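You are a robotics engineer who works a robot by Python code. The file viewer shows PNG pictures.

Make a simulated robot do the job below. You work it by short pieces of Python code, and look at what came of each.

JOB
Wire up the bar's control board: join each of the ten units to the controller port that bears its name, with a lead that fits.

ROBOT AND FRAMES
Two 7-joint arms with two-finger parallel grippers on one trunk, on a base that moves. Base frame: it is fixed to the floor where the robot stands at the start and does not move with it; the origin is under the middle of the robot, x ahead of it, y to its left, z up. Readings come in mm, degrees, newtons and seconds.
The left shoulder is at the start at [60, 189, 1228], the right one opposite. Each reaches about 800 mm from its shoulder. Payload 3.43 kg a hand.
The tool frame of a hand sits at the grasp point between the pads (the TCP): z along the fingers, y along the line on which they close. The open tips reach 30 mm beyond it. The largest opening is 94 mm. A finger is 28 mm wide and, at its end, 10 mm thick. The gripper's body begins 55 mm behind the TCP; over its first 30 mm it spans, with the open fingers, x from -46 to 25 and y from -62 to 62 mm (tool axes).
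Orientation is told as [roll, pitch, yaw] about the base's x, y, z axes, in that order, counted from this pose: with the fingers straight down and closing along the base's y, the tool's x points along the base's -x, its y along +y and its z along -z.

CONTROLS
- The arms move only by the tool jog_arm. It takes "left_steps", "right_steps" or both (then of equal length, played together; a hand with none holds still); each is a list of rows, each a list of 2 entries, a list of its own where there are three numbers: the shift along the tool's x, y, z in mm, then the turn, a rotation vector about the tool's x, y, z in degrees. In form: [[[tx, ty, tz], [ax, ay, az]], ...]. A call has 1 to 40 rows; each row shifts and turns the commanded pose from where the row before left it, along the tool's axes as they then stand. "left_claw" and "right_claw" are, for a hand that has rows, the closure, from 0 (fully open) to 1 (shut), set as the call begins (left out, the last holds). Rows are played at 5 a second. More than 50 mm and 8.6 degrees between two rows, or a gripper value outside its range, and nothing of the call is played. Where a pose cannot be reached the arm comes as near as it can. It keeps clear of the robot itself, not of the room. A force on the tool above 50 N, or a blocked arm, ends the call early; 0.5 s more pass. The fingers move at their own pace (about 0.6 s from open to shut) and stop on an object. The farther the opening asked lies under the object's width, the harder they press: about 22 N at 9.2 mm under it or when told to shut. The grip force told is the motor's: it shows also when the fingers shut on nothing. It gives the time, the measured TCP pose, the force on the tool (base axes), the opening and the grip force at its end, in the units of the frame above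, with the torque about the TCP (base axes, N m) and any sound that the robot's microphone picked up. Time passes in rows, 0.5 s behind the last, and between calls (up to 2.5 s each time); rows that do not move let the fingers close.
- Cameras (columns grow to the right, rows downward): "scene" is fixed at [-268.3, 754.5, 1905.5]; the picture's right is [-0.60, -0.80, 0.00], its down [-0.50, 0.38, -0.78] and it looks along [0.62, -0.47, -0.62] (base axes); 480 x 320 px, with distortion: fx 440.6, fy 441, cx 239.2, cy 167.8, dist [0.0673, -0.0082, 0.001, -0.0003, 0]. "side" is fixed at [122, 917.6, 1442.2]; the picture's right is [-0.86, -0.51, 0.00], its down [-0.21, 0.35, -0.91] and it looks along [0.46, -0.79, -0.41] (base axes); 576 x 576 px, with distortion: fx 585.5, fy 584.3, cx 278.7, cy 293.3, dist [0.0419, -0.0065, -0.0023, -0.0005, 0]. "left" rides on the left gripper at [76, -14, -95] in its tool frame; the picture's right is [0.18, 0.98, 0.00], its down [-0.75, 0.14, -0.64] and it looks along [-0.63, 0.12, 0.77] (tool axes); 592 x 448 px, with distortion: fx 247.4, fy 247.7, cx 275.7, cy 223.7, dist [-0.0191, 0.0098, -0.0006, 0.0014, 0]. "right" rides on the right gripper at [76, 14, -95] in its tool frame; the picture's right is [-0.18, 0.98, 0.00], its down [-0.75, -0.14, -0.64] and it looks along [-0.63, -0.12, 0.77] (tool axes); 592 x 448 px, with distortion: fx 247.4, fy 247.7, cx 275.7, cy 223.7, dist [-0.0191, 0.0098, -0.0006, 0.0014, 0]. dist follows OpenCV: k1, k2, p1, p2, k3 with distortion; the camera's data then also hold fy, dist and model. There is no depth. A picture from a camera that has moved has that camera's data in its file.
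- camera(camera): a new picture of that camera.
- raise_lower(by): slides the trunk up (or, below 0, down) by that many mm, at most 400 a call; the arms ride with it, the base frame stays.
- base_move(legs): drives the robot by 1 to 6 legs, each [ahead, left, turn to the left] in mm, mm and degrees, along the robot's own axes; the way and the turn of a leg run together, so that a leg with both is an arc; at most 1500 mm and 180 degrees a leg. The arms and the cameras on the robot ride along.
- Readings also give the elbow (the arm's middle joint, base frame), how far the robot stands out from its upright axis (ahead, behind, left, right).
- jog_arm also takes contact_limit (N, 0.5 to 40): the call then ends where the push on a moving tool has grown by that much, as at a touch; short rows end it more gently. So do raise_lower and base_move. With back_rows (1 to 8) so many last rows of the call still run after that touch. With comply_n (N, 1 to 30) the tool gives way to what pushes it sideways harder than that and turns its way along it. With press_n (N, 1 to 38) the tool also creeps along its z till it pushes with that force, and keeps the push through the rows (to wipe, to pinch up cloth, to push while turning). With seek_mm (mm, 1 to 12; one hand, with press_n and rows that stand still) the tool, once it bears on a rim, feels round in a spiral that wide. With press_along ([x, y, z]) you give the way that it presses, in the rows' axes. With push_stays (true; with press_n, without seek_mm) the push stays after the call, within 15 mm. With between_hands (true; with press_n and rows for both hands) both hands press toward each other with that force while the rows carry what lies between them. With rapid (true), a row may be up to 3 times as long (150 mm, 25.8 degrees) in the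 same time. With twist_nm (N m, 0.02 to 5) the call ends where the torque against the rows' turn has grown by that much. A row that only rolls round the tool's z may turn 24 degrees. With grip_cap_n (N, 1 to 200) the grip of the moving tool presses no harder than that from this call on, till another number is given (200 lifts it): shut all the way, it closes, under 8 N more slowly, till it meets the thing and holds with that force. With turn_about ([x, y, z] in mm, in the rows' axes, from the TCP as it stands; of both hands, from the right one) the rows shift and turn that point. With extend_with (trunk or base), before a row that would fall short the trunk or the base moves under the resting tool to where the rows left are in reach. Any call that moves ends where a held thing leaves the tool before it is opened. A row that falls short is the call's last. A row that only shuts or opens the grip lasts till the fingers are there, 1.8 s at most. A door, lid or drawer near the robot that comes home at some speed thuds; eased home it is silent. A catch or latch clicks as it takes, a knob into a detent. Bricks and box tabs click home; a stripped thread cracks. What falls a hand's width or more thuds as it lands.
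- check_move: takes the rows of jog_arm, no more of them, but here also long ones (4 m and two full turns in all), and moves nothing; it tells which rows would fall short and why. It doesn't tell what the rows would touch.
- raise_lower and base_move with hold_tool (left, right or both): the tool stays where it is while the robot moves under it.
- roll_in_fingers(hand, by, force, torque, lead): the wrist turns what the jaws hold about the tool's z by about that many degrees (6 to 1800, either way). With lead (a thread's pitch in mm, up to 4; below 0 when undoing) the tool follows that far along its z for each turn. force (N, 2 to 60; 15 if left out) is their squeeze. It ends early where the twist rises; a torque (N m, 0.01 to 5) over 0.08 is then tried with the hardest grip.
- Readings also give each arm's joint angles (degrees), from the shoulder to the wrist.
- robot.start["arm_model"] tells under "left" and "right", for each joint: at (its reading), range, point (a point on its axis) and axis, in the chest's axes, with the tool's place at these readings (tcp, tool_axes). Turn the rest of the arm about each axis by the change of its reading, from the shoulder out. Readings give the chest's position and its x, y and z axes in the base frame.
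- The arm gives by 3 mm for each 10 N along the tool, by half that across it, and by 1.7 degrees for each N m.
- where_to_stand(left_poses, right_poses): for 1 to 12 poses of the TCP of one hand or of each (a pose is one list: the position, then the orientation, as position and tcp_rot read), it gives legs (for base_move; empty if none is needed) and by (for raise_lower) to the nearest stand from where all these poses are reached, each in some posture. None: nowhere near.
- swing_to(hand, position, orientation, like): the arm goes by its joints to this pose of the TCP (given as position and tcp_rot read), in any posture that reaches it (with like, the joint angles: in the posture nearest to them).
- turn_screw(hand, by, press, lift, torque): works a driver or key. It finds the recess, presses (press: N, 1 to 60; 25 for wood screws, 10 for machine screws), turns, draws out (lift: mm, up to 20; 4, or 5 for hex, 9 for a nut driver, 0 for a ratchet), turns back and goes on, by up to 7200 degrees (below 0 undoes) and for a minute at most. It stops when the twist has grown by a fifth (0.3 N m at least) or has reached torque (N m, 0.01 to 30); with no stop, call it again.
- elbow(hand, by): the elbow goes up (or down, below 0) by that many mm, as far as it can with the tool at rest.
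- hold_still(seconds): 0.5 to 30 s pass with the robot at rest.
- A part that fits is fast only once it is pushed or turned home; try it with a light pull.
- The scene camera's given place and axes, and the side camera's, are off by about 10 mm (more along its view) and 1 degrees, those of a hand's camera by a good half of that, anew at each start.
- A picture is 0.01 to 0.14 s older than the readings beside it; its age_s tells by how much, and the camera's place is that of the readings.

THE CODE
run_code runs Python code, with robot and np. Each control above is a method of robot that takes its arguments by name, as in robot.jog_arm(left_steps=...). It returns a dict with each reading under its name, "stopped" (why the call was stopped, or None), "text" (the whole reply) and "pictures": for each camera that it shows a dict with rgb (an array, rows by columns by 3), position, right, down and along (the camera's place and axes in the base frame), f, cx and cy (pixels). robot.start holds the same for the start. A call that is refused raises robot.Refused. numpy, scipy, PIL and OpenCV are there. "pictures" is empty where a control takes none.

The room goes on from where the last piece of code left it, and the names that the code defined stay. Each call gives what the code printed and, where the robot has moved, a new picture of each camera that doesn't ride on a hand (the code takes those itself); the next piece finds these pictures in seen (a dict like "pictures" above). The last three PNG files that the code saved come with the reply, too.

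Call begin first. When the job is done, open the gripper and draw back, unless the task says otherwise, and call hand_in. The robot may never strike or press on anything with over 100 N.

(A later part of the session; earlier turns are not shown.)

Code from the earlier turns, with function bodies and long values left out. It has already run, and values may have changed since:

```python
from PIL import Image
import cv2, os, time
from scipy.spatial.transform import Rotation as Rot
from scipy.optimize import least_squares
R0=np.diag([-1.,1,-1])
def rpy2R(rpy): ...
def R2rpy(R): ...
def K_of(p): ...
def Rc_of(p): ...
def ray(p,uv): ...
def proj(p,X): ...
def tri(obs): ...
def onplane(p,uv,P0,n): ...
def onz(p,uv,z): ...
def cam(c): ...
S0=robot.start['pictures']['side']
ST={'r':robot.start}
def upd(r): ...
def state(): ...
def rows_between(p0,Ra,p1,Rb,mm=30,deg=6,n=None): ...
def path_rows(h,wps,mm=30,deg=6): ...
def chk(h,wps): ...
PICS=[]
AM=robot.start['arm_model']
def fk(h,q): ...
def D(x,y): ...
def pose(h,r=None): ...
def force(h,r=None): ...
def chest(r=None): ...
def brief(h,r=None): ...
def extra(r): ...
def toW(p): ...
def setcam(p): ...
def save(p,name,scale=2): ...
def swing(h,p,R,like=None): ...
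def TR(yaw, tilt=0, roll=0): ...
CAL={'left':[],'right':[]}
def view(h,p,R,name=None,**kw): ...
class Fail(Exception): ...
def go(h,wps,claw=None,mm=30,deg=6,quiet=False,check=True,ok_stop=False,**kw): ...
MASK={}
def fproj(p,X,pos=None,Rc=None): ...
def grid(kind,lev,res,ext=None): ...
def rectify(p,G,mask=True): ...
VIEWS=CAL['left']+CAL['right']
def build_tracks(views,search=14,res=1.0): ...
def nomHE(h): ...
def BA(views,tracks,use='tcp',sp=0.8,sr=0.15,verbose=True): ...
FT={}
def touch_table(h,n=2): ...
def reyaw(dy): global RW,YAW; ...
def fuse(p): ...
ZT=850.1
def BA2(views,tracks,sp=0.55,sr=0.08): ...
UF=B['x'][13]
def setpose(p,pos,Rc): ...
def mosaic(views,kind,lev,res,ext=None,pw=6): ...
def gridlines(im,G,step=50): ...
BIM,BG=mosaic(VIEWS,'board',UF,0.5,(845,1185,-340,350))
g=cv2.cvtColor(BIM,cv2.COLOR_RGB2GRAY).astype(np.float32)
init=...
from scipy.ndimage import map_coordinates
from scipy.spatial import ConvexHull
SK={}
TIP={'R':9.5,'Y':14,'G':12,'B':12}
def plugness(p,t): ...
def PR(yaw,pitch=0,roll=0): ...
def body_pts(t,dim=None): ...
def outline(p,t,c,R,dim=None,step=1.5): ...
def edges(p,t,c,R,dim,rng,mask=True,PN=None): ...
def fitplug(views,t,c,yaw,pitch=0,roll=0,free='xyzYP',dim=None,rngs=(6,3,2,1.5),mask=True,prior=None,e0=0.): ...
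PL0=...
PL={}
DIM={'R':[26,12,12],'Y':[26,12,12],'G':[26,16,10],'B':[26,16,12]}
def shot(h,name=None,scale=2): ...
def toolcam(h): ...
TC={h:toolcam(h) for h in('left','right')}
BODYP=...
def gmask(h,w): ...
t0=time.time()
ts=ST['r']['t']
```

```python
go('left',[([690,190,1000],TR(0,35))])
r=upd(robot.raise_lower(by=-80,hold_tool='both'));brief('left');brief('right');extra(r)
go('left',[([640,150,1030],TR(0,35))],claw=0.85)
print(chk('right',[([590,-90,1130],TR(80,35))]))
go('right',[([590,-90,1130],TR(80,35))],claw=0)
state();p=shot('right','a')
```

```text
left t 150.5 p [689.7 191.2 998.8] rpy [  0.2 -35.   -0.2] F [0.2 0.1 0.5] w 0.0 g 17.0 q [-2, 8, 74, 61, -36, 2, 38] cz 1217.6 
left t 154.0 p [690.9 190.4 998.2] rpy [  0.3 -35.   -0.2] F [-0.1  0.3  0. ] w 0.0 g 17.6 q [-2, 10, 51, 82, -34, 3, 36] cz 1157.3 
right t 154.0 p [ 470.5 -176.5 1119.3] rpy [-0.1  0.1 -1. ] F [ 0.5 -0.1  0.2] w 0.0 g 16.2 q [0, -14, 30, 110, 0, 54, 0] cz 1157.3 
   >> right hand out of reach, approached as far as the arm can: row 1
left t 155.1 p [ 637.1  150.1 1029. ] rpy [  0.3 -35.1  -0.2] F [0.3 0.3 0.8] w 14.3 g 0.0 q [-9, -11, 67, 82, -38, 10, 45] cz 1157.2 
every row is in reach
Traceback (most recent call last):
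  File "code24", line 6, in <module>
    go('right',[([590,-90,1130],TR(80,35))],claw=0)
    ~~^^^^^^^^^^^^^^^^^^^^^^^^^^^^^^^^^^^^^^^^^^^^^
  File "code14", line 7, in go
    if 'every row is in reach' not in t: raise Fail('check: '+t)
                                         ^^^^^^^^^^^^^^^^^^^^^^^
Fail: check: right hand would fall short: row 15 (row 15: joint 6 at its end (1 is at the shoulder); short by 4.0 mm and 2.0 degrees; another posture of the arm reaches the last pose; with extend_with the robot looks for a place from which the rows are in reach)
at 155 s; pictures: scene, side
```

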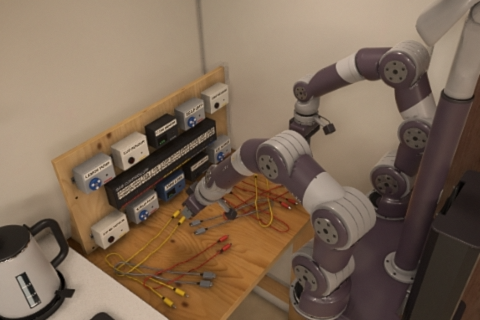

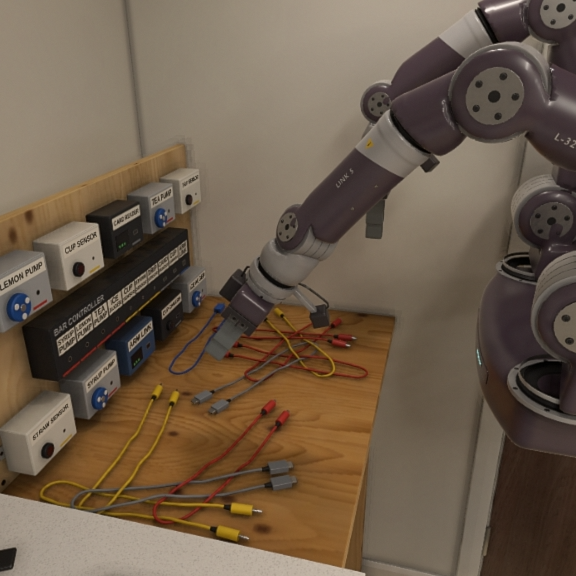

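```python
# planar link data from the arm model
m=AM['left'];P=np.array(m['point']);q0=np.array(m['at'])
def ang(d): return np.degrees(np.arctan2(np.hypot(d[0],d[1])*np.sign(d[0]),d[2]))
L1=np.linalg.norm(P[2]-P[1]);L2=np.linalg.norm(P[3]-P[2]);L3=np.linalg.norm(P[5]-P[3]);L4=np.linalg.norm(np.array(m['tcp'])-P[5])
O1=ang(P[2]-P[1])-q0[1];O2=ang(P[3]-P[2])-q0[1:3].sum();O3=ang(P[5]-P[3])-q0[1:4].sum()
print(L1,L2,L3,L4,O1,O2,O3)
RNG=np.array(m['range'])
def iks(h,p,R,cz=None,margin=0):
    c,Rc=chest();c=c.copy()
    if cz is not None: c[2]=cz
    pl=Rc.T@(np.array(p,float)-c);Rl=Rc.T@R
    w=pl-L4*Rl[:,2]-np.array(AM[h]['point'][1]);az=np.arctan2(w[1],w[0]);r=np.hypot(w[0],w[1]);out=[]
    sg=1 if h=='left' else -1
    for S in np.arange(60,230,1.5):
        a3=np.radians(S+O3);ex=r-L3*np.sin(a3);ez=w[2]-L3*np.cos(a3);d=np.hypot(ex,ez)
        cs=(d*d-L1*L1-L2*L2)/(2*L1*L2)
        if abs(cs)>1: continue
        for s in(1,-1):
            b=s*np.arccos(cs);a1=np.arctan2(ex,ez)-np.arctan2(L2*np.sin(b),L1+L2*np.cos(b))
            q2=np.degrees(a1)-O1;q3=np.degrees(a1+b)-O2-q2;q4=S-q2-q3
            Rf=Rot.from_euler('ZY',[az,np.radians(S-180)]).as_matrix()
            M=Rf.T@Rl@R0.T  # = Rz(a)Ry(q6)Rz(b)
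            a,b6,cc=Rot.from_matrix(M).as_euler('ZYZ',degrees=True)
            for (a_,b_,c_) in((a,b6,cc),((a+360)%360-180,-b6,(cc+360)%360-180)):
                q=np.array([sg*np.degrees(az),q2,q3,q4,sg*a_,b_,sg*c_]);mg=np.minimum(q-RNG[:,0],RNG[:,1]-q).min()
                if mg>=margin: out.append(np.r_[q,mg,180-S])
    return np.array(out).reshape(-1,9)
import warnings;warnings.filterwarnings('ignore')
for h in('left','right'):
    s=iks(h,*pose(h));q=np.array(ST['r'][h+'_joint angles']);print(q,s[np.argmin(np.abs(s[:,1:4]-q[1:4]).sum(1)+(s[:,5]*q[5]<0)*100)])
def summ(h,p,R,czs=(1000,1060,1120,1180,1240,1300,1360)):
    o=''
    for cz in czs:
        s=iks(h,p,R,cz,3);s=s[s[:,5]>0]
        o+=' | %d: '%cz+('-' if len(s)==0 else 'q6 %d..%d q5 %d q7 %d'%(s[:,5].min(),s[:,5].max(),np.median(s[:,4]),np.median(s[:,6])))
    return o
def grasp_pose(c,yaw,tilt=35,back=10.8,clear=0.6,zt=None):
    # lowest finger corner sits 'back' mm behind the body's middle and 'clear' above the table
    R=TR(yaw,tilt);a=np.array([np.cos(np.radians(yaw)),np.sin(np.radians(yaw)),0])
    k=np.array([c[0],c[1],(ZT if zt is None else zt)+clear])-back*a
    return k-R@np.array([14,0,30.]),R
for k,(u,v,y) in PL0.items():
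    for h in('left','right'):
        s=summ(h,*grasp_pose([u,v],y),czs=(1040,1120,1200,1280,1360))
        if 'q6' in s: print(k,h[0],s)
for k in SK:
    if k[0]=='c' and k[1] not in '0459': continue
    for h in('left','right'):
        s=summ(h,*grasp_pose([UF-13,SK[k][1]],0,zt=SK[k][2]-6),czs=(1040,1120,1200,1280))
        if 'q6' in s: print(k,h[0],s)
```

```text
158.77521846938205 162.49618457059228 272.73771283047745 205.000390243531 -0.10238874206686432 12.22507734410636 -7.398645290001525
[ -8.9 -11.1  66.8  82.  -37.8   9.5  45.4] [ -8.9   -9.99  65.94  82.04 -38.67   9.3   46.18   8.01  42.  ]
[  0.  -13.6  29.9 109.6  -0.3  54.2   0.3] [ -0.04 -12.73  29.1  109.63  -0.14  54.07   0.23   0.93  54.  ]
YB2 l  | 1040: - | 1120: - | 1200: q6 50..51 q5 46 q7 -110 | 1280: - | 1360: -
RA1 l  | 1040: - | 1120: q6 48..51 q5 47 q7 -138 | 1200: q6 43..51 q5 50 q7 -143 | 1280: q6 41..51 q5 51 q7 -145 | 1360: q6 42..51 q5 51 q7 -144
RA2 l  | 1040: q6 50..51 q5 46 q7 -137 | 1120: q6 43..51 q5 49 q7 -142 | 1200: q6 39..51 q5 53 q7 -147 | 1280: q6 38..51 q5 53 q7 -148 | 1360: q6 38..51 q5 53 q7 -148
GB1 r  | 1040: q6 31..49 q5 42 q7 -77 | 1120: q6 27..42 q5 49 q7 -86 | 1200: q6 25..36 q5 58 q7 -96 | 1280: q6 25..33 q5 63 q7 -102 | 1360: q6 26..32 q5 60 q7 -99
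GB2 r  | 1040: q6 33..51 q5 44 q7 -85 | 1120: q6 30..45 q5 51 q7 -93 | 1200: q6 28..38 q5 60 q7 -104 | 1280: q6 27..35 q5 66 q7 -112 | 1360: q6 28..34 q5 65 q7 -110
RB1 l  | 1040: q6 21..40 q5 -29 q7 47 | 1120: q6 15..32 q5 -40 q7 60 | 1200: q6 14..25 q5 -51 q7 70 | 1280: q6 14..22 q5 -58 q7 78 | 1360: q6 16..23 q5 -47 q7 67
RB1 r  | 1040: q6 13..33 q5 -35 q7 51 | 1120: q6 12..24 q5 -59 q7 76 | 1200: q6 12..19 q5 -83 q7 101 | 1280: q6 12..19 q5 -106 q7 125 | 1360: q6 12..19 q5 -115 q7 134
RB2 l  | 1040: q6 26..43 q5 -29 q7 50 | 1120: q6 21..36 q5 -36 q7 57 | 1200: q6 18..30 q5 -44 q7 66 | 1280: q6 18..27 q5 -47 q7 69 | 1360: -
RB2 r  | 1040: q6 9..29 q5 -35 q7 48 | 1120: q6 9..19 q5 -65 q7 79 | 1200: q6 9..18 q5 -99 q7 113 | 1280: q6 9..21 q5 -125 q7 139 | 1360: q6 9..19 q5 -131 q7 145
RD1 r  | 1040: - | 1120: - | 1200: q6 49..50 q5 -42 q7 151 | 1280: q6 48..50 q5 -42 q7 151 | 1360: q6 49..50 q5 -41 q7 150
RD2 l  | 1040: q6 50..51 q5 43 q7 -95 | 1120: q6 45..51 q5 45 q7 -98 | 1200: q6 42..51 q5 47 q7 -101 | 1280: q6 44..51 q5 46 q7 -99 | 1360: -
RD2 r  | 1040: - | 1120: q6 48..51 q5 -43 q7 149 | 1200: q6 42..51 q5 -45 q7 153 | 1280: q6 41..51 q5 -46 q7 154 | 1360: q6 41..51 q5 -46 q7 154
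YC1 l  | 1040: q6 33..46 q5 14 q7 -24 | 1120: q6 27..38 q5 16 q7 -26 | 1200: q6 27..43 q5 17 q7 -27 | 1280: - | 1360: -
YC1 r  | 1040: q6 33..51 q5 -46 q7 89 | 1120: q6 30..46 q5 -54 q7 99 | 1200: q6 28..39 q5 -63 q7 111 | 1280: q6 28..35 q5 -71 q7 120 | 1360: q6 28..33 q5 -72 q7 121
YC2 l  | 1040: q6 29..43 q5 5 q7 -9 | 1120: q6 22..35 q5 7 q7 -10 | 1200: q6 22..32 q5 7 q7 -11 | 1280: - | 1360: -
YC2 r  | 1040: q6 26..40 q5 -53 q7 90 | 1120: q6 25..34 q5 -69 q7 109 | 1200: q6 25..30 q5 -79 q7 120 | 1280: q6 25..28 q5 -90 q7 133 | 1360: q6 25..27 q5 -94 q7 136
c0 l  | 1040: q6 36..51 q5 0 q7 -1 | 1120: q6 24..44 q5 1 q7 -1 | 1200: q6 14..35 q5 1 q7 -2 | 1280: q6 8..26 q5 1 q7 -2
c4 l  | 1040: q6 46..51 q5 -13 q7 24 | 1120: q6 33..49 q5 -15 q7 27 | 1200: q6 25..40 q5 -19 q7 31 | 1280: q6 18..33 q5 -24 q7 37
c4 r  | 1040: - | 1120: q6 40..51 q5 -17 q7 29 | 1200: q6 30..43 q5 -20 q7 34 | 1280: q6 25..37 q5 -24 q7 39
c5 l  | 1040: - | 1120: q6 39..50 q5 -18 q7 32 | 1200: q6 31..43 q5 -21 q7 36 | 1280: q6 25..38 q5 -24 q7 40
c5 r  | 1040: q6 46..50 q5 -13 q7 23 | 1120: q6 34..49 q5 -14 q7 25 | 1200: q6 25..40 q5 -18 q7 29 | 1280: q6 19..33 q5 -22 q7 34
c9 r  | 1040: q6 38..51 q5 1 q7 -2 | 1120: q6 26..44 q5 2 q7 -3 | 1200: q6 16..35 q5 2 q7 -4 | 1280: q6 10..28 q5 3 q7 -5
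b0 l  | 1040: q6 22..41 q5 5 q7 -9 | 1120: q6 13..32 q5 8 q7 -11 | 1200: q6 7..25 q5 11 q7 -15 | 1280: q6 5..20 q5 15 q7 -19
t0 l  | 1040: - | 1120: q6 46..50 q5 4 q7 -7 | 1200: q6 32..50 q5 4 q7 -7 | 1280: q6 20..40 q5 6 q7 -9
b1 l  | 1040: q6 24..43 q5 -9 q7 15 | 1120: q6 15..34 q5 -12 q7 18 | 1200: q6 10..27 q5 -16 q7 23 | 1280: q6 7..21 q5 -22 q7 29
t1 l  | 1040: - | 1120: q6 48..51 q5 -6 q7 12 | 1200: q6 33..51 q5 -7 q7 13 | 1280: q6 22..40 q5 -10 q7 16
b2 l  | 1040: q6 36..50 q5 -18 q7 32 | 1120: q6 29..42 q5 -22 q7 37 | 1200: q6 24..36 q5 -26 q7 42 | 1280: q6 28..39 q5 -23 q7 39
b2 r  | 1040: q6 32..46 q5 -15 q7 26 | 1120: q6 23..39 q5 -19 q7 30 | 1200: q6 18..32 q5 -24 q7 36 | 1280: q6 18..29 q5 -25 q7 38
t2 l  | 1040: - | 1120: - | 1200: q6 46..50 q5 -17 q7 30 | 1280: q6 35..47 q5 -19 q7 33
t2 r  | 1040: - | 1120: - | 1200: q6 40..50 q5 -13 q7 23 | 1280: q6 29..45 q5 -16 q7 27
b3 r  | 1040: q6 23..43 q5 -3 q7 5 | 1120: q6 14..34 q5 -4 q7 6 | 1200: q6 8..26 q5 -6 q7 8 | 1280: q6 5..20 q5 -8 q7 11
t3 r  | 1040: - | 1120: q6 47..50 q5 -2 q7 4 | 1200: q6 32..50 q5 -2 q7 4 | 1280: q6 22..40 q5 -3 q7 5
b4 r  | 1040: q6 26..43 q5 11 q7 -18 | 1120: q6 17..34 q5 14 q7 -22 | 1200: q6 12..29 q5 19 q7 -27 | 1280: q6 10..23 q5 23 q7 -31
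t4 r  | 1040: - | 1120: q6 49..51 q5 8 q7 -14 | 1200: q6 36..51 q5 9 q7 -15 | 1280: q6 24..42 q5 11 q7 -18
at 155 s; pictures: none, as the robot has not moved
```

```python
def pnp(p,X,uv,prior=(0.01,0.05),loss=1.0):
    pos=p['position'].copy();Rc=Rc_of(p)
    f=lambda x:np.r_[(fproj(p,X,pos+x[:3],Rot.from_rotvec(np.radians(x[3:])).as_matrix()@Rc)-uv).ravel(),x[:3]*prior[0],x[3:]*prior[1]]
    s=least_squares(f,np.zeros(6),loss='soft_l1',f_scale=loss);x=s.x
    return pos+x[:3],Rot.from_rotvec(np.radians(x[3:])).as_matrix()@Rc,x,np.linalg.norm(s.fun[:-6].reshape(-1,2),axis=1)
SD=toW(S0);SD['name']='side';SD['id']=-1
kn={'t0':(76,584),'t1':(187,516),'b0':(129,861),'c0':(140,718),'c1':(174,689),'c2':(206,663),'t2':(271,464),'b2':(297,692)}
kp={'YA1':(456,1067),'YA2':(483,1019),'GA1':(562,965),'GA2':(557,934),'RA1':(538,813),'RA2':(566,835),'YB1':(315,783),'YB2':(348,797),'GB1':(406,795),'GB2':(440,813),'BL1':(439,615),'BL2':(469,620),'RD1':(642,636),'RD2':(673,645),'RC1':(680,687),'RC2':(689,675),'RB1':(447,704),'RB2':(464,687)}
X=[SK[k] for k in kn]+[np.r_[PL[k]['c'][:2],856] for k in kp if PL[k]];uv=[(np.array(v)+.5)/2-.5 for v in kn.values()]+[(np.array(v)+.5)/2-.5 for k,v in kp.items() if PL[k]]
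pos,Rc,x,e=pnp(SD,np.array(X),np.array(uv));print(x,e)
SIDE=(pos,Rc)
def side(name=None,scale=2):
    p=toW(robot.camera(camera='side')['pictures']['side']);p['name']='side';p['id']=-1;p['position']=SIDE[0];p['right'],p['down'],p['along']=SIDE[1].T
    if name: save(p,name,scale)
    return p
V=CAL['left']
print('counter corner top',onz(V[1],D(172,470),920),onz(V[1],D(205,497),890))
print('edge', [onz(V[0],D(*q),920) for q in((55,895),(385,430))],[onz(V[5],D(*q),920) for q in((0,585),(320,333))],[onz(V[8],D(*q),920) for q in((0,770),(305,610))])
print('kettle switch',tri([(V[0],D(277,297)),(V[5],D(45,280))]),'handle',tri([(V[6],D(195,330)),(V[8],D(95,555))]))
go('left',[([640,200,1060],TR(0,10))])
state();sp=side();tp,tR=pose('left');d=tp-SIDE[0];print(np.degrees(np.arctan2(d[1],d[0])),np.degrees(np.arcsin(d[2]/np.linalg.norm(d))))
```

```text
[-2.22 -3.2  -5.61  0.41 -0.27  0.54] [0.64 0.35 0.17 0.13 0.36 0.39 0.49 0.8  0.41 0.53 0.42 0.59 0.99 0.72 0.14 1.39 0.97 0.32 0.65 0.69 0.13 0.87 1.   0.58 0.24]
counter corner top [404.7  385.22 920.  ] [402.8  388.13 890.  ]
edge [array([425.48, 391.36, 920.  ]), array([654.56, 383.23, 920.  ])] [array([624.29, 382.66, 920.  ]), array([782.78, 379.39, 920.  ])] [array([783.44, 380.35, 920.  ]), array([924.85, 380.2 , 920.  ])]
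kettle switch (array([745.57, 506.05, 950.28]), [0.2, 0.3]) handle (array([815.5 , 393.34, 991.34]), [5.7, 6.0])
left t 156.4 p [ 642.5  199.6 1058.4] rpy [-0.4 -9.9 -0.1] F [ 0.3  0.7 -0.4] w 14.3 g 0.1 q [0, 17, 25, 88, 1, 41, 0] cz 1157.5 
-66.45422436665079 -28.11506978033024
at 157 s; pictures: scene, side
```

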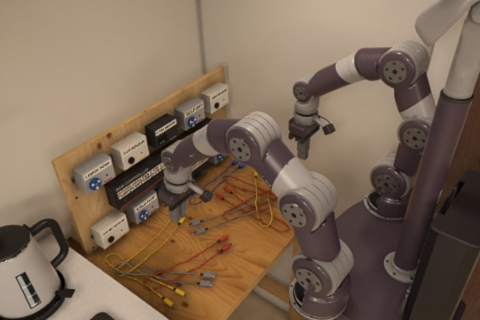

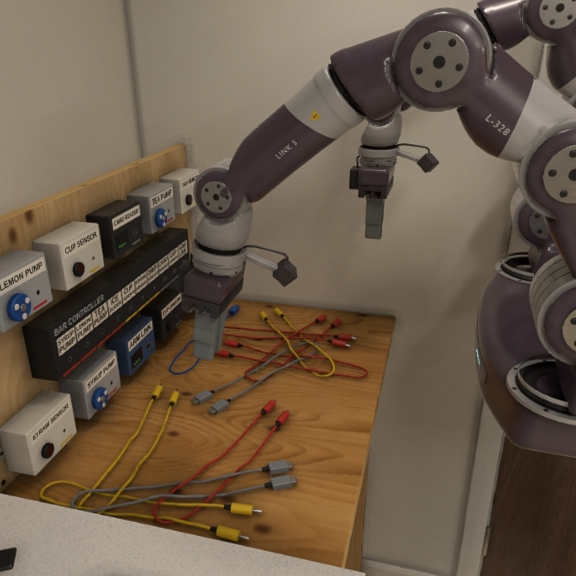

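```python
def unit(a): a=np.array(a,float);return a/np.linalg.norm(a)
P0=np.array([560,230,1040.]);d=unit(P0+[0,0,70]-SIDE[0])
y=-d;z=unit(np.array([0.35,0,-1])-y*(y@np.array([0.35,0,-1])));Ra=np.c_[np.cross(y,z),y,z]
x=d;Rb=np.c_[x,np.cross(z,x),z]
def toolview(name,axis):
    state();sp=side();tp,tR=pose('left')
    zz,aa=np.meshgrid(np.arange(-260,50,0.4),np.arange(-130,130,0.4),indexing='ij')
    G=tp+aa[...,None]*tR[:,axis]+zz[...,None]*tR[:,2];im,_,_=rectify(sp,G);im=np.ascontiguousarray(im)
    for a in range(-120,130,20):
        X=int((a+130)/0.4);im[::5,X]=(0,255,0);cv2.putText(im,str(a),(X-10,12),0,0.4,(0,0,255),1)
    for zv in range(-240,50,20):
        Y=int((zv+260)/0.4);im[Y,::5]=(0,255,0);cv2.putText(im,str(zv),(0,Y),0,0.4,(0,0,255),1)
    return im
go('left',[(P0,Ra)]);i1=toolview('a',0)
print(chk('left',[(P0,Rb)]),summ('left',P0,Rb))
go('left',[(P0,Rb)]);i2=toolview('b',1)
Image.fromarray(np.hstack([i1,i2])).save('a.png')
```

```text
left t 158.7 p [ 558.2  230.8 1042.4] rpy [ 28.5 -19.1   8. ] F [-0.7  0.3 -0.5] w 14.3 g 0.1 q [-13, 2, 41, 100, -52, 44, 68] cz 1158.4 
every row is in reach  | 1000: - | 1060: - | 1120: q6 44..51 q5 -47 q7 151 | 1180: q6 39..48 q5 -52 q7 158 | 1240: q6 39..46 q5 -54 q7 160 | 1300: q6 33..40 q5 -81 q7 -157 | 1360: q6 33..33 q5 -89 q7 -156
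left t 162.5 p [ 559.2  229.6 1040.2] rpy [-21.7 -26.4 107.8] F [-0.1  0.8  0.6] w 14.3 g 0.1 q [-13, -7, 56, 90, -49, 46, 153] cz 1158.4
at 163 s; pictures: scene, side, a.png
```

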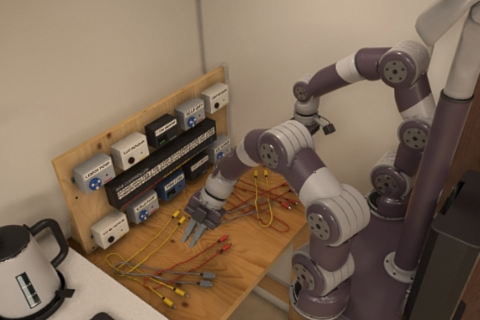

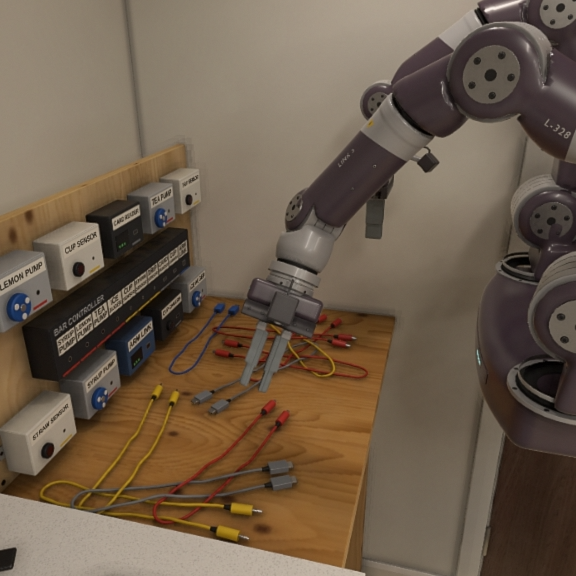

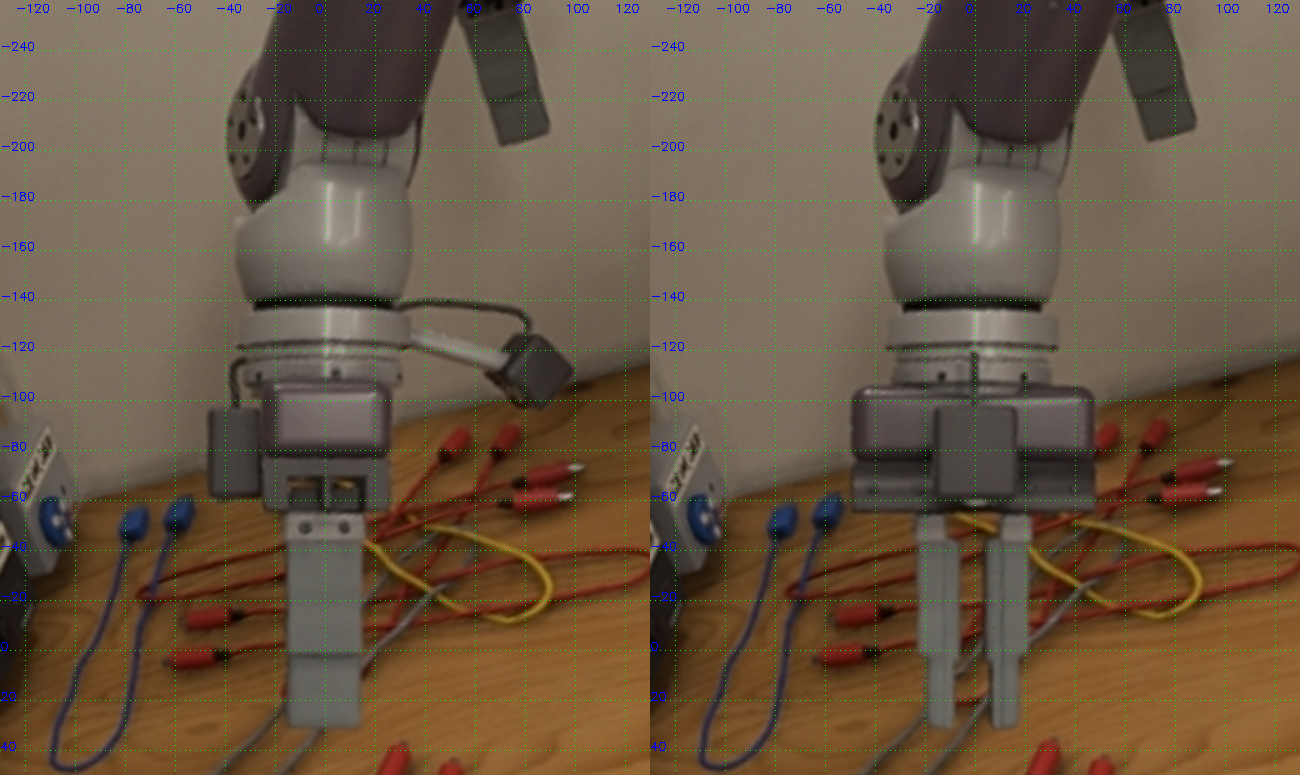

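```python
def boxpts(lo,hi,st=9):
    ax=[np.linspace(a,b,max(2,int(np.ceil((b-a)/st))+1)) for a,b in zip(lo,hi)]
    G=np.stack(np.meshgrid(*ax,indexing='ij'),-1).reshape(-1,3)
    return G[((G==np.array(lo))|(G==np.array(hi))).any(1)]
def handpts(h,w):
    s=-1 if h=='left' else 1
    parts={'finger':np.vstack([boxpts([-14,min(k*w/2,k*(w/2+t)),z0],[14,max(k*w/2,k*(w/2+t)),z1],7) for k in(1,-1) for z0,z1,t in((0,30,10),(-55,0,15))]),
     'housing':boxpts([-24,-max(47,w/2+15),-105],[24,max(47,w/2+15),-55]),'block':boxpts([-46,-16,-97],[-24,16,-60]),
     'wrist':np.array([[r*np.cos(a),r*np.sin(a),z] for z,r in[(z,35) for z in range(-170,-104,13)]+[(z,43) for z in(-185,-205,-225)] for a in np.linspace(0,6.28,20)]),
     'camera':np.vstack([boxpts([62,s*14-13,-126 if h=='left' else -110],[99 if h=='left' else 92,s*14+13,-90 if h=='left' else -80]),boxpts([35,-6,-135],[70,6,-108])])}
    return parts
OBS={'table':([432,-345,820],[940,367,850]),'wall':([100,-500,0],[1100,-346,2500]),'counter':([400,378,0],[1100,1500,922]),'kettle':([735,385,920],[980,650,1190]),'scale':([440,450,920],[660,650,950]),
 'board':([905,-330,850],[960,350,1225]),'ctrl':([UF,-221,977],[910,245,1061]),'backwall':([960,-500,0],[1100,1500,2500]),'shelf':([720,300,1380],[1000,1500,1600])}
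for i in range(5):
    v=254-132*i
    OBS['ub%d'%i]=([UF,v-28,874],[910,v+71,945]);OBS['ut%d'%i]=([UF,v-28,1096],[910,v+71,1168])
for k in('b1','b4','t0','t3'): OBS['disc'+k]=([UF-15,SK[k][1]+25,SK[k][2]-21],[UF,SK[k][1]+64,SK[k][2]+19])
for k in('b0','b3','t1','t4'): OBS['lens'+k]=([UF-12,SK[k][1]+31,SK[k][2]-14],[UF,SK[k][1]+57,SK[k][2]+12])
DONE={}
def clear(h,p,R,w=30,lim=15,skip=()):
    out=[];O=dict(OBS)
    for k in DONE: O['plug'+k]=(SK[k]+[-38,-8,-6],SK[k]+[0,8,6])
    for n,P in handpts(h,w).items():
        X=p+P@R.T
        for k,(lo,hi) in O.items():
            if k in skip: continue
            d=np.maximum(np.array(lo)-X,X-np.array(hi));dd=np.where((d>0).any(1),np.linalg.norm(np.maximum(d,0),axis=1),d.max(1)).min()
            if dd<lim: out.append((round(float(dd),1),n,k))
    return sorted(out)
def pathclear(h,wps,w=30,lim=8,skip=(),start=None):
    p,R=start or pose(h);worst={}
    for q,Q in wps:
        q=p if q is None else np.array(q,float);Q=R if Q is None else Q
        rv=Rot.from_matrix(R.T@Q).as_rotvec();n=int(max(1,np.linalg.norm(q-p)/20,np.degrees(np.linalg.norm(rv))/6))+1
        for s in np.linspace(0,1,n+1)[1:]:
            for d,a,b in clear(h,p+(q-p)*s,R@Rot.from_rotvec(rv*s).as_matrix(),w,lim,skip): worst[(a,b)]=min(worst.get((a,b),99),d)
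        p,R=q,Q
    return worst
def safe(h,wps,w=None,lim=4,skip=(),**kw):
    w=ST['r'][h+'_width'] if w is None else w
    if kw.get('claw') is not None: w=max(w,94*(1-kw['claw']))
    bad=pathclear(h,wps,w,lim,skip)
    if bad: raise Fail('clearance %s'%bad)
    return go(h,wps,**kw)
def claw(w): return float(np.clip(1-w/94.,0,1))
def rel(h,d,dR=None,mm=4,deg=2,still=0,clw=None,**kw):
    p,R=pose(h);rows=rows_between(p,R,p+np.array(d,float),R if dR is None else dR@R,mm,deg)+[[[0,0,0],[0,0,0]]]*still
    a={h+'_steps':rows}
    if clw is not None: a[h+'_claw']=clw
    r=upd(robot.jog_arm(**a,**kw))
    if 'out of reach' in r['text']: brief(h);extra(r);raise Fail('reach')
    return r
def grip(h,c,n=3,**kw):
    return upd(robot.jog_arm(**{h+'_steps':[[[0,0,0],[0,0,0]]]*n,h+'_claw':c},**kw))
def Rz(a): return Rot.from_euler('z',a,degrees=True).as_matrix()
def wrap(a): return (a+180)%360-180
def heading(R): return np.degrees(np.arctan2(-R[0,1],R[1,1]))
def drawplug(p,f,im,scale,off=(0,0),col=(0,255,0)):
    R=PR(f['yaw'],f['pitch'],f['roll']);uv=fproj(p,f['c']+body_pts(f['t'],f['dim'])@R.T)
    T=lambda uv:((np.array([591,447])-uv+.5)*scale-.5-off if p['name']!='side' else (uv+.5)*scale-.5-off)
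    cv2.polylines(im,[(cv2.convexHull(T(uv).astype(np.float32))*16).astype(np.int32)],True,col,1,cv2.LINE_AA,4)
    a=T(fproj(p,f['c']+R[:,0]*(13+TIP[f['t']])));cv2.drawMarker(im,(int(round(a[0])),int(round(a[1]))),col,cv2.MARKER_CROSS,9,1)
def crop(p,X,half=60,scale=5,fits=(),marks=()):
    rgb=p['rgb'] if p['name']=='side' else p['rgb'][::-1,::-1]
    T=lambda X:(fproj(p,np.array(X,float)) if p['name']=='side' else np.array([591,447])-fproj(p,np.array(X,float)))
    c=T(X).round().astype(int);x0,y0=c-half
    im=np.array(Image.fromarray(np.ascontiguousarray(rgb)).crop((x0,y0,x0+2*half,y0+2*half)).resize((2*half*scale,)*2,Image.BICUBIC))
    off=np.array([x0,y0])*scale
    for f in fits:
        if f: drawplug(p,f,im,scale,off)
    for M in marks:
        a=(T(M)+.5)*scale-.5-off;cv2.drawMarker(im,(int(round(a[0])),int(round(a[1]))),(0,255,255),cv2.MARKER_TILTED_CROSS,9,1)
    return im
def out(name,*ims): Image.fromarray(np.hstack(ims)).save(name+'.png')
def backoff(tilt,gap=1.2): return 28*np.cos(np.radians(tilt))+gap-13
def show(f): return 'c %s yaw %.1f pitch %.1f rms %.2f n %s'%(f['c'].round(1),f['yaw'],f['pitch'],f['rms'],f['n']) if f else 'no fit'
def onTable(p,t,c,yaw,rngs=(8,4,2,1.5),zt=None):
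    return fitplug([p],t,[c[0],c[1],(ZT if zt is None else zt)+DIM[t][2]/2],yaw,free='xyY',rngs=rngs,e0=-0.3)
f=PL['YB1'];gp,gR=grasp_pose(f['c'],f['yaw'],25,backoff(25))
print(clear('left',gp,gR,30),summ('left',gp,gR),summ('left',gp+[0,0,80],gR))
print(clear('left',*grasp_pose([UF-13,254],0,25,backoff(25),0,SK['b0'][2]-6),12))
```

```text
[(0.7, 'finger', 'table'), (11.4, 'housing', 'ub1'), (11.7, 'housing', 'discb1'), (14.1, 'housing', 'ctrl')]  | 1000: - | 1060: - | 1120: - | 1180: - | 1240: - | 1300: - | 1360: -  | 1000: - | 1060: - | 1120: - | 1180: - | 1240: - | 1300: - | 1360: -
[(1.2, 'finger', 'ub0'), (10.2, 'block', 'ctrl')]
at 163 s; pictures: none, as the robot has not moved
```

```python
sp=side();c,_=chest();print(c)
for uv in((477,330),(478,350),(492,400),(510,433),(530,447),(565,455)):
    print(uv,onplane(sp,uv,[0,c[1],0],np.array([0,1.,0]))-c,onplane(sp,uv,[0,c[1]+189,0],np.array([0,1.,0]))-c)
go('left',[([560,230,1060],TR(0,15))])
go('right',[([480,-60,1100],TR(150,0))]) if False else None
print(chk('right',[([500,-100,1060],TR(0,0)),([500,-60,1060],TR(80,0)),([500,-60,1060],TR(165,0))]))
```

```text
[ 133.83   17.54 1158.4 ]
(477, 330) [ 152.45   -0.   -137.6 ] [169.24 189.   -43.05]
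(478, 350) [ 146.76   -0.   -171.27] [164.84 189.   -69.05]
(492, 400) [ 115.3   -0.  -256.6] [ 140.54  189.   -134.98]
(510, 433) [  80.96   -0.   -313.04] [ 114.01  189.   -178.59]
(530, 447) [  48.48    0.   -333.59] [  88.92  189.   -194.46]
(565, 455) [  -2.68   -0.   -337.88] [  49.39  189.   -197.78]
left t 166.8 p [ 560.7  230.6 1060.7] rpy [ -0.1 -15.1   0.2] F [-0.3 -0.4  0.8] w 14.3 g 0.0 q [5, 8, 16, 118, 3, 23, -7] cz 1162.6 
every row is in reach
at 167 s; pictures: scene, side
```

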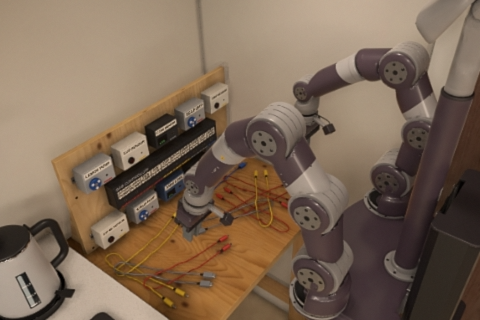

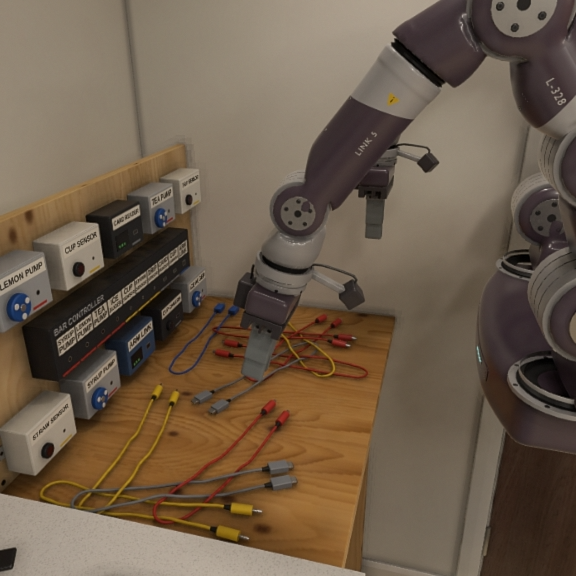

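```python
r=upd(robot.raise_lower(by=60));r=upd(robot.base_move(legs=[[85,0,0.8]]));extra(r);brief('left');brief('right');print(chest()[0],r['robot x, y, heading'],r['stands out'])
for k,(u,v,y) in PL0.items():
    for h in('left','right'):
        s=summ(h,*grasp_pose([u,v],y,25,13.6),czs=(1120,1200,1280,1360))
        if 'q6' in s: print(k,h[0],s)
for k in SK:
    if k[0]=='c' and k[1] not in '0459': continue
    for h in('left','right'):
        s=summ(h,*grasp_pose([UF-13,SK[k][1]],0,25,13.6,0,zt=SK[k][2]-6),czs=(1120,1200,1280,1360))
        if 'q6' in s: print(k,h[0],s)
```

```text
left t 169.6 p [ 647.2  234.5 1119.4] rpy [ -0.  -14.8   1. ] F [-0.  -0.5  0.4] w 14.3 g 0.1 q [5, 8, 16, 118, 3, 23, -6] cz 1221.1 
right t 169.6 p [ 561.4 -174.7 1177.2] rpy [-0.3  0.4 -0.3] F [ 1.2  0.4 -0.4] w 0.0 g 16.6 q [0, -17, 36, 106, 0, 55, 0] cz 1221.1 
[ 221.87   16.62 1221.1 ] [203.9, 76.1, 15.0] [457.0, 263.0, 267.0, 264.0]
YB1 l  | 1120: q6 45..51 q5 33 q7 -100 | 1200: q6 40..51 q5 35 q7 -103 | 1280: q6 39..51 q5 35 q7 -103 | 1360: q6 44..51 q5 34 q7 -102
YB2 l  | 1120: q6 36..51 q5 36 q7 -101 | 1200: q6 31..50 q5 39 q7 -105 | 1280: q6 29..45 q5 42 q7 -109 | 1360: q6 30..42 q5 43 q7 -110
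GA2 l  | 1120: q6 46..50 q5 12 q7 -167 | 1200: q6 46..50 q5 12 q7 -167 | 1280: q6 46..50 q5 12 q7 -167 | 1360: q6 46..50 q5 12 q7 -167
RA1 l  | 1120: q6 29..47 q5 43 q7 -132 | 1200: q6 26..39 q5 53 q7 -144 | 1280: q6 26..36 q5 56 q7 -148 | 1360: q6 26..37 q5 55 q7 -146
RA1 r  | 1120: - | 1200: - | 1280: q6 51..51 q5 -17 q7 160 | 1360: -
RA2 l  | 1120: q6 26..43 q5 48 q7 -140 | 1200: q6 26..34 q5 57 q7 -150 | 1280: q6 24..31 q5 66 q7 -152 | 1360: q6 24..31 q5 67 q7 -150
RA2 r  | 1120: - | 1200: - | 1280: q6 49..51 q5 -16 q7 162 | 1360: q6 51..51 q5 -16 q7 162
GB1 l  | 1120: q6 41..50 q5 -36 q7 120 | 1200: q6 36..50 q5 -37 q7 122 | 1280: q6 33..50 q5 -39 q7 124 | 1360: q6 34..47 q5 -40 q7 125
GB1 r  | 1120: q6 17..37 q5 38 q7 -74 | 1200: q6 16..32 q5 49 q7 -86 | 1280: q6 16..26 q5 63 q7 -101 | 1360: q6 16..23 q5 69 q7 -107
GB2 l  | 1120: q6 40..51 q5 -35 q7 128 | 1200: q6 35..51 q5 -37 q7 131 | 1280: q6 32..51 q5 -39 q7 134 | 1360: q6 32..47 q5 -41 q7 136
GB2 r  | 1120: q6 18..35 q5 44 q7 -85 | 1200: q6 17..29 q5 58 q7 -100 | 1280: q6 17..27 q5 67 q7 -110 | 1360: q6 17..23 q5 80 q7 -123
RB1 l  | 1120: q6 16..40 q5 -27 q7 52 | 1200: q6 13..32 q5 -35 q7 60 | 1280: q6 12..25 q5 -49 q7 75 | 1360: q6 12..21 q5 -51 q7 77
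RB1 r  | 1120: q6 9..23 q5 -47 q7 68 | 1200: q6 9..16 q5 -90 q7 112 | 1280: q6 9..17 q5 -103 q7 125 | 1360: q6 9..17 q5 -111 q7 133
RB2 l  | 1120: q6 21..43 q5 -26 q7 54 | 1200: q6 16..35 q5 -33 q7 62 | 1280: q6 15..29 q5 -39 q7 68 | 1360: q6 16..27 q5 -39 q7 68
RB2 r  | 1120: q6 7..19 q5 -51 q7 67 | 1200: q6 7..15 q5 -108 q7 124 | 1280: q6 7..15 q5 -117 q7 134 | 1360: q6 7..15 q5 -122 q7 138
RD1 l  | 1120: q6 42..51 q5 32 q7 -87 | 1200: q6 38..51 q5 32 q7 -88 | 1280: q6 38..48 q5 33 q7 -89 | 1360: -
RD1 r  | 1120: q6 33..51 q5 -36 q7 142 | 1200: q6 27..44 q5 -42 q7 150 | 1280: q6 27..41 q5 -44 q7 153 | 1360: q6 27..42 q5 -44 q7 152
RD2 l  | 1120: q6 32..50 q5 33 q7 -82 | 1200: q6 28..45 q5 37 q7 -87 | 1280: q6 27..40 q5 40 q7 -91 | 1360: q6 28..38 q5 41 q7 -92
RD2 r  | 1120: q6 28..46 q5 -42 q7 146 | 1200: q6 27..38 q5 -48 q7 154 | 1280: q6 23..32 q5 -57 q7 155 | 1360: q6 23..32 q5 -58 q7 154
YC1 l  | 1120: q6 26..44 q5 6 q7 -13 | 1200: q6 21..36 q5 7 q7 -14 | 1280: q6 23..33 q5 7 q7 -14 | 1360: -
YC1 r  | 1120: q6 20..33 q5 -52 q7 100 | 1200: q6 19..28 q5 -70 q7 119 | 1280: q6 19..26 q5 -79 q7 129 | 1360: q6 19..24 q5 -83 q7 133
YC2 l  | 1120: q6 25..43 q5 0 q7 1 | 1200: q6 21..36 q5 -1 q7 1 | 1280: q6 22..33 q5 -1 q7 1 | 1360: -
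YC2 r  | 1120: q6 16..25 q5 -69 q7 108 | 1200: q6 16..21 q5 -93 q7 133 | 1280: q6 16..21 q5 -102 q7 143 | 1360: q6 16..21 q5 -98 q7 138
BL1 r  | 1120: - | 1200: q6 50..51 q5 -32 q7 109 | 1280: q6 51..51 q5 -32 q7 109 | 1360: -
BL2 r  | 1120: q6 48..51 q5 -33 q7 112 | 1200: q6 43..51 q5 -35 q7 115 | 1280: q6 42..51 q5 -35 q7 115 | 1360: q6 47..51 q5 -33 q7 113
c0 l  | 1120: q6 27..51 q5 0 q7 -1 | 1200: q6 16..43 q5 0 q7 -1 | 1280: q6 7..33 q5 1 q7 -2 | 1360: q6 1..25 q5 2 q7 -3
c4 l  | 1120: q6 35..51 q5 -12 q7 27 | 1200: q6 25..47 q5 -14 q7 30 | 1280: q6 17..38 q5 -18 q7 34 | 1360: q6 13..31 q5 -23 q7 39
c4 r  | 1120: q6 39..50 q5 -14 q7 32 | 1200: q6 29..49 q5 -15 q7 34 | 1280: q6 21..40 q5 -20 q7 39 | 1360: q6 17..33 q5 -23 q7 43
c5 l  | 1120: q6 39..51 q5 -14 q7 33 | 1200: q6 29..49 q5 -16 q7 35 | 1280: q6 22..41 q5 -19 q7 40 | 1360: q6 18..35 q5 -23 q7 43
c5 r  | 1120: q6 35..51 q5 -11 q7 26 | 1200: q6 23..47 q5 -14 q7 29 | 1280: q6 17..38 q5 -17 q7 33 | 1360: q6 12..31 q5 -23 q7 39
c9 r  | 1120: q6 28..51 q5 1 q7 -3 | 1200: q6 16..43 q5 1 q7 -3 | 1280: q6 7..33 q5 2 q7 -4 | 1360: q6 2..25 q5 4 q7 -6
b0 l  | 1120: q6 15..41 q5 5 q7 -10 | 1200: q6 6..32 q5 7 q7 -12 | 1280: q6 3..24 q5 11 q7 -16 | 1360: q6 2..18 q5 15 q7 -20
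t0 l  | 1120: q6 49..51 q5 3 q7 -7 | 1200: q6 35..51 q5 3 q7 -8 | 1280: q6 23..48 q5 4 q7 -9 | 1360: q6 12..39 q5 6 q7 -10
b1 l  | 1120: q6 16..41 q5 -9 q7 17 | 1200: q6 9..32 q5 -12 q7 20 | 1280: q6 5..25 q5 -17 q7 25 | 1360: q6 4..20 q5 -21 q7 30
b1 r  | 1120: q6 38..51 q5 -18 q7 43 | 1200: q6 33..47 q5 -20 q7 45 | 1280: q6 31..43 q5 -22 q7 47 | 1360: -
t1 l  | 1120: q6 50..51 q5 -5 q7 12 | 1200: q6 36..51 q5 -6 q7 13 | 1280: q6 25..50 q5 -7 q7 14 | 1360: q6 14..39 q5 -9 q7 17
t1 r  | 1120: - | 1200: - | 1280: q6 45..51 q5 -17 q7 41 | 1360: q6 37..51 q5 -18 q7 43
b2 l  | 1120: q6 28..46 q5 -17 q7 36 | 1200: q6 21..39 q5 -20 q7 40 | 1280: q6 17..33 q5 -25 q7 46 | 1360: q6 18..31 q5 -26 q7 46
b2 r  | 1120: q6 22..44 q5 -14 q7 30 | 1200: q6 15..36 q5 -18 q7 34 | 1280: q6 12..29 q5 -23 q7 39 | 1360: q6 12..25 q5 -26 q7 42
t2 l  | 1120: - | 1200: q6 46..51 q5 -13 q7 31 | 1280: q6 35..51 q5 -15 q7 34 | 1360: q6 25..45 q5 -18 q7 38
t2 r  | 1120: - | 1200: q6 41..51 q5 -11 q7 25 | 1280: q6 29..51 q5 -12 q7 27 | 1360: q6 21..42 q5 -15 q7 30
b3 l  | 1120: q6 50..51 q5 -19 q7 46 | 1200: q6 45..51 q5 -20 q7 47 | 1280: - | 1360: -
b3 r  | 1120: q6 15..40 q5 -3 q7 6 | 1200: q6 6..31 q5 -4 q7 7 | 1280: q6 2..24 q5 -6 q7 10 | 1360: q6 1..18 q5 -9 q7 12
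t3 l  | 1120: - | 1200: - | 1280: - | 1360: q6 48..51 q5 -19 q7 46
t3 r  | 1120: q6 49..51 q5 -2 q7 4 | 1200: q6 34..51 q5 -2 q7 5 | 1280: q6 22..48 q5 -2 q7 5 | 1360: q6 12..39 q5 -3 q7 6
b4 r  | 1120: q6 18..43 q5 10 q7 -20 | 1200: q6 11..34 q5 13 q7 -23 | 1280: q6 6..26 q5 20 q7 -30 | 1360: q6 6..20 q5 23 q7 -34
t4 r  | 1120: - | 1200: q6 37..50 q5 7 q7 -16 | 1280: q6 25..50 q5 8 q7 -18 | 1360: q6 16..40 q5 11 q7 -20
at 170 s; pictures: scene, side
```

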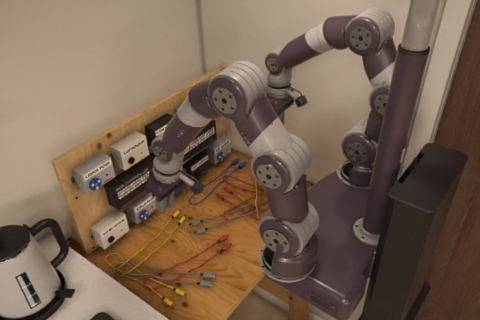

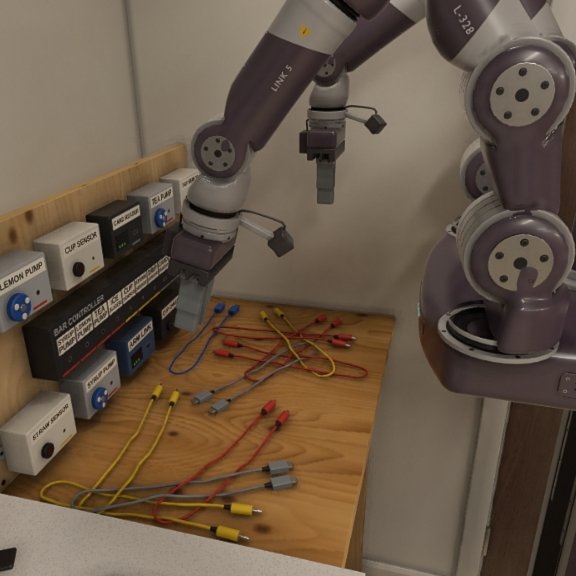

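```python
CUR={}
def hover(h,t,c,yaw,tilt=25,via=(),up=45,w=28,gap=1.2):
    gp,gR=grasp_pose(c,yaw,tilt,backoff(tilt,gap),0)
    print('clear',clear(h,gp+[0,0,1],gR,w))
    safe(h,list(via)+[(gp+[0,0,up],gR)],claw=claw(w),mm=25)
    state();p=shot(h);f=onTable(p,t,c,yaw);print(show(f))
    CUR.update(h=h,t=t,tilt=tilt,f=f or dict(c=np.array([c[0],c[1],856]),yaw=yaw),w=w,gap=gap,pic=p)
    out('a',crop(p,CUR['f']['c'],70,5,[f]));save(p,'b')
    return f
f=PL['YB1']
hover('left','Y',f['c'],f['yaw'],25,via=[([720,130,980],TR(-60,22))])
```

```text
clear [(1.1, 'finger', 'table'), (11.4, 'housing', 'ub1'), (12.0, 'housing', 'discb1'), (14.0, 'housing', 'ctrl')]
left t 173.3 p [801.1  85.2 931.1] rpy [ -0.2 -25.  -80.3] F [-0.   0.3  0. ] w 28.0 g 0.2 q [-4, 57, 27, 53, 37, 44, -103] cz 1221.0 
c [802.2  71.9 856.1] yaw -80.1 pitch 0.0 rms 0.33 n [(40, 0.64)]
at 174 s; pictures: scene, side, a.png, b.png
```

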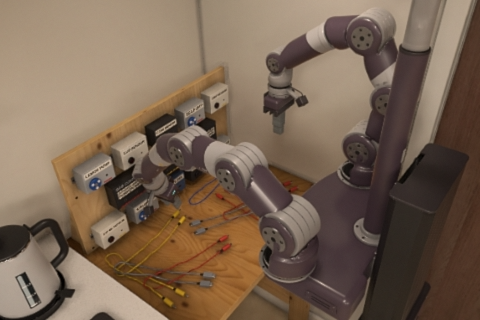

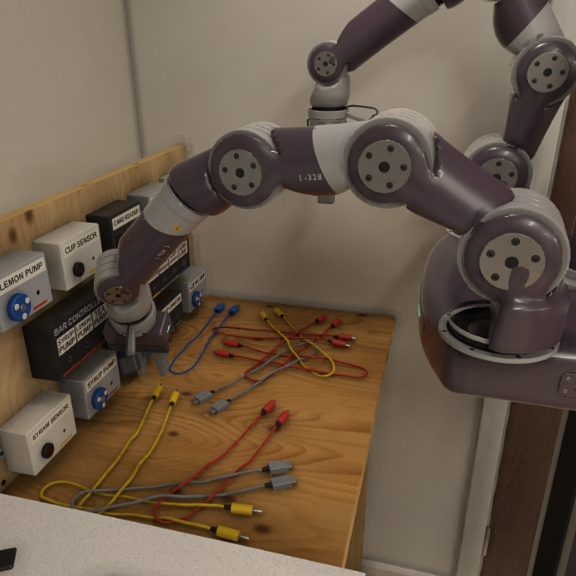

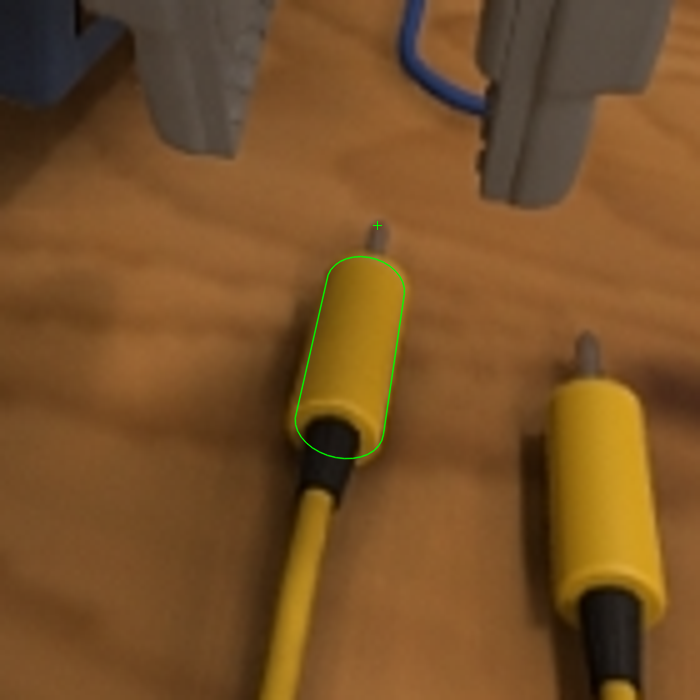

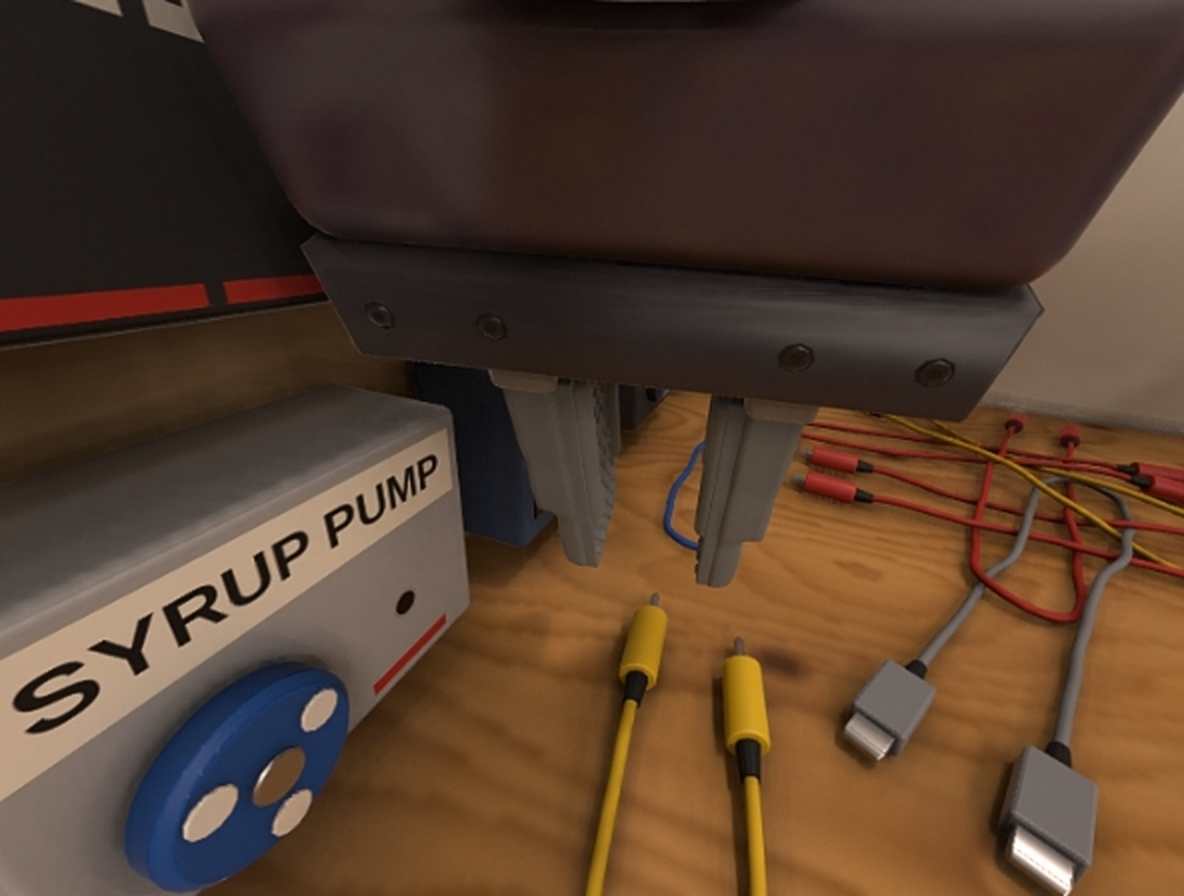

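```python
DIM={'R':[26,13,13],'Y':[26,13,13],'G':[26,16,10],'B':[26,16,12]}
CORNER=np.array([14,0,30.])
def lower(adjust=True):
    h,t,tilt,f,gap=[CUR[k] for k in('h','t','tilt','f','gap')]
    p=CUR['pic'];gp,gR=grasp_pose(f['c'],f['yaw'],tilt,backoff(tilt,gap),0)
    dR=gR@p['tR'].T
    rel(h,gp+[0,0,16]-p['tp'],dR,mm=10,deg=3)
    state();p=shot(h);f=onTable(p,t,f['c'],f['yaw'],rngs=(4,2,1.5)) or f;print('16 up',show(f))
    gp,gR=grasp_pose(f['c'],f['yaw'],tilt,backoff(tilt,gap),0);d=gp-p['tp']
    rel(h,[d[0],d[1],0],gR@p['tR'].T if abs(wrap(f['yaw']-heading(p['tR'])))>2 else None)
    r=rel(h,[0,0,d[2]+4],mm=3,contact_limit=4)
    if not r['stopped']: r=rel(h,[0,0,-8],mm=0.7,contact_limit=2.5)
    brief(h);state()
    return look_down(f)
def look_down(f=None):
    h,t,tilt,gap=[CUR[k] for k in('h','t','tilt','gap')];f=f or CUR['f']
    p=shot(h);k=p['tp']+p['tR']@CORNER;print('corner z %.1f'%(k[2]-ZT))
    zt=k[2] if abs(k[2]-ZT)<1.6 else ZT
    f2=onTable(p,t,f['c'],f['yaw'],rngs=(4,2,1.5),zt=zt);print(show(f2));f=f2 or f
    Q=Rz(heading(p['tR']));e=Q.T@(f['c']-k);print('plug middle from corner: along %.1f (want %.1f) side %.1f  yaw diff %.1f'%(e[0],backoff(tilt,gap),e[1],wrap(f['yaw']-heading(p['tR']))))
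    CUR.update(f=f,pic=p,e=e);out('a',crop(p,f['c'],60,6,[f2]));return e
lower()
```

```text
16 up c [802.4  73.5 856.6] yaw -81.0 pitch 0.0 rms 0.56 n [(41, 0.62)]
left t 179.2 p [800.9  86.9 882.8] rpy [  0.3 -24.9 -80.2] F [-0.8  0.1  0.9] w 28.0 g 0.0 q [-4, 64, 27, 48, 38, 41, -106] cz 1221.0 STOP: stopped in row 8 (left hand): the force on the tool changed by as much as was asked; the commanded pose now lies on the row's line, as far along as the tool got
corner z -0.6
c [802.8  74.6 856. ] yaw -82.0 pitch 0.0 rms 0.56 n [(42, 0.67)]
plug middle from corner: along 13.0 (want 13.6) side -0.7  yaw diff -1.9
at 180 s; pictures: scene, side, a.png
```

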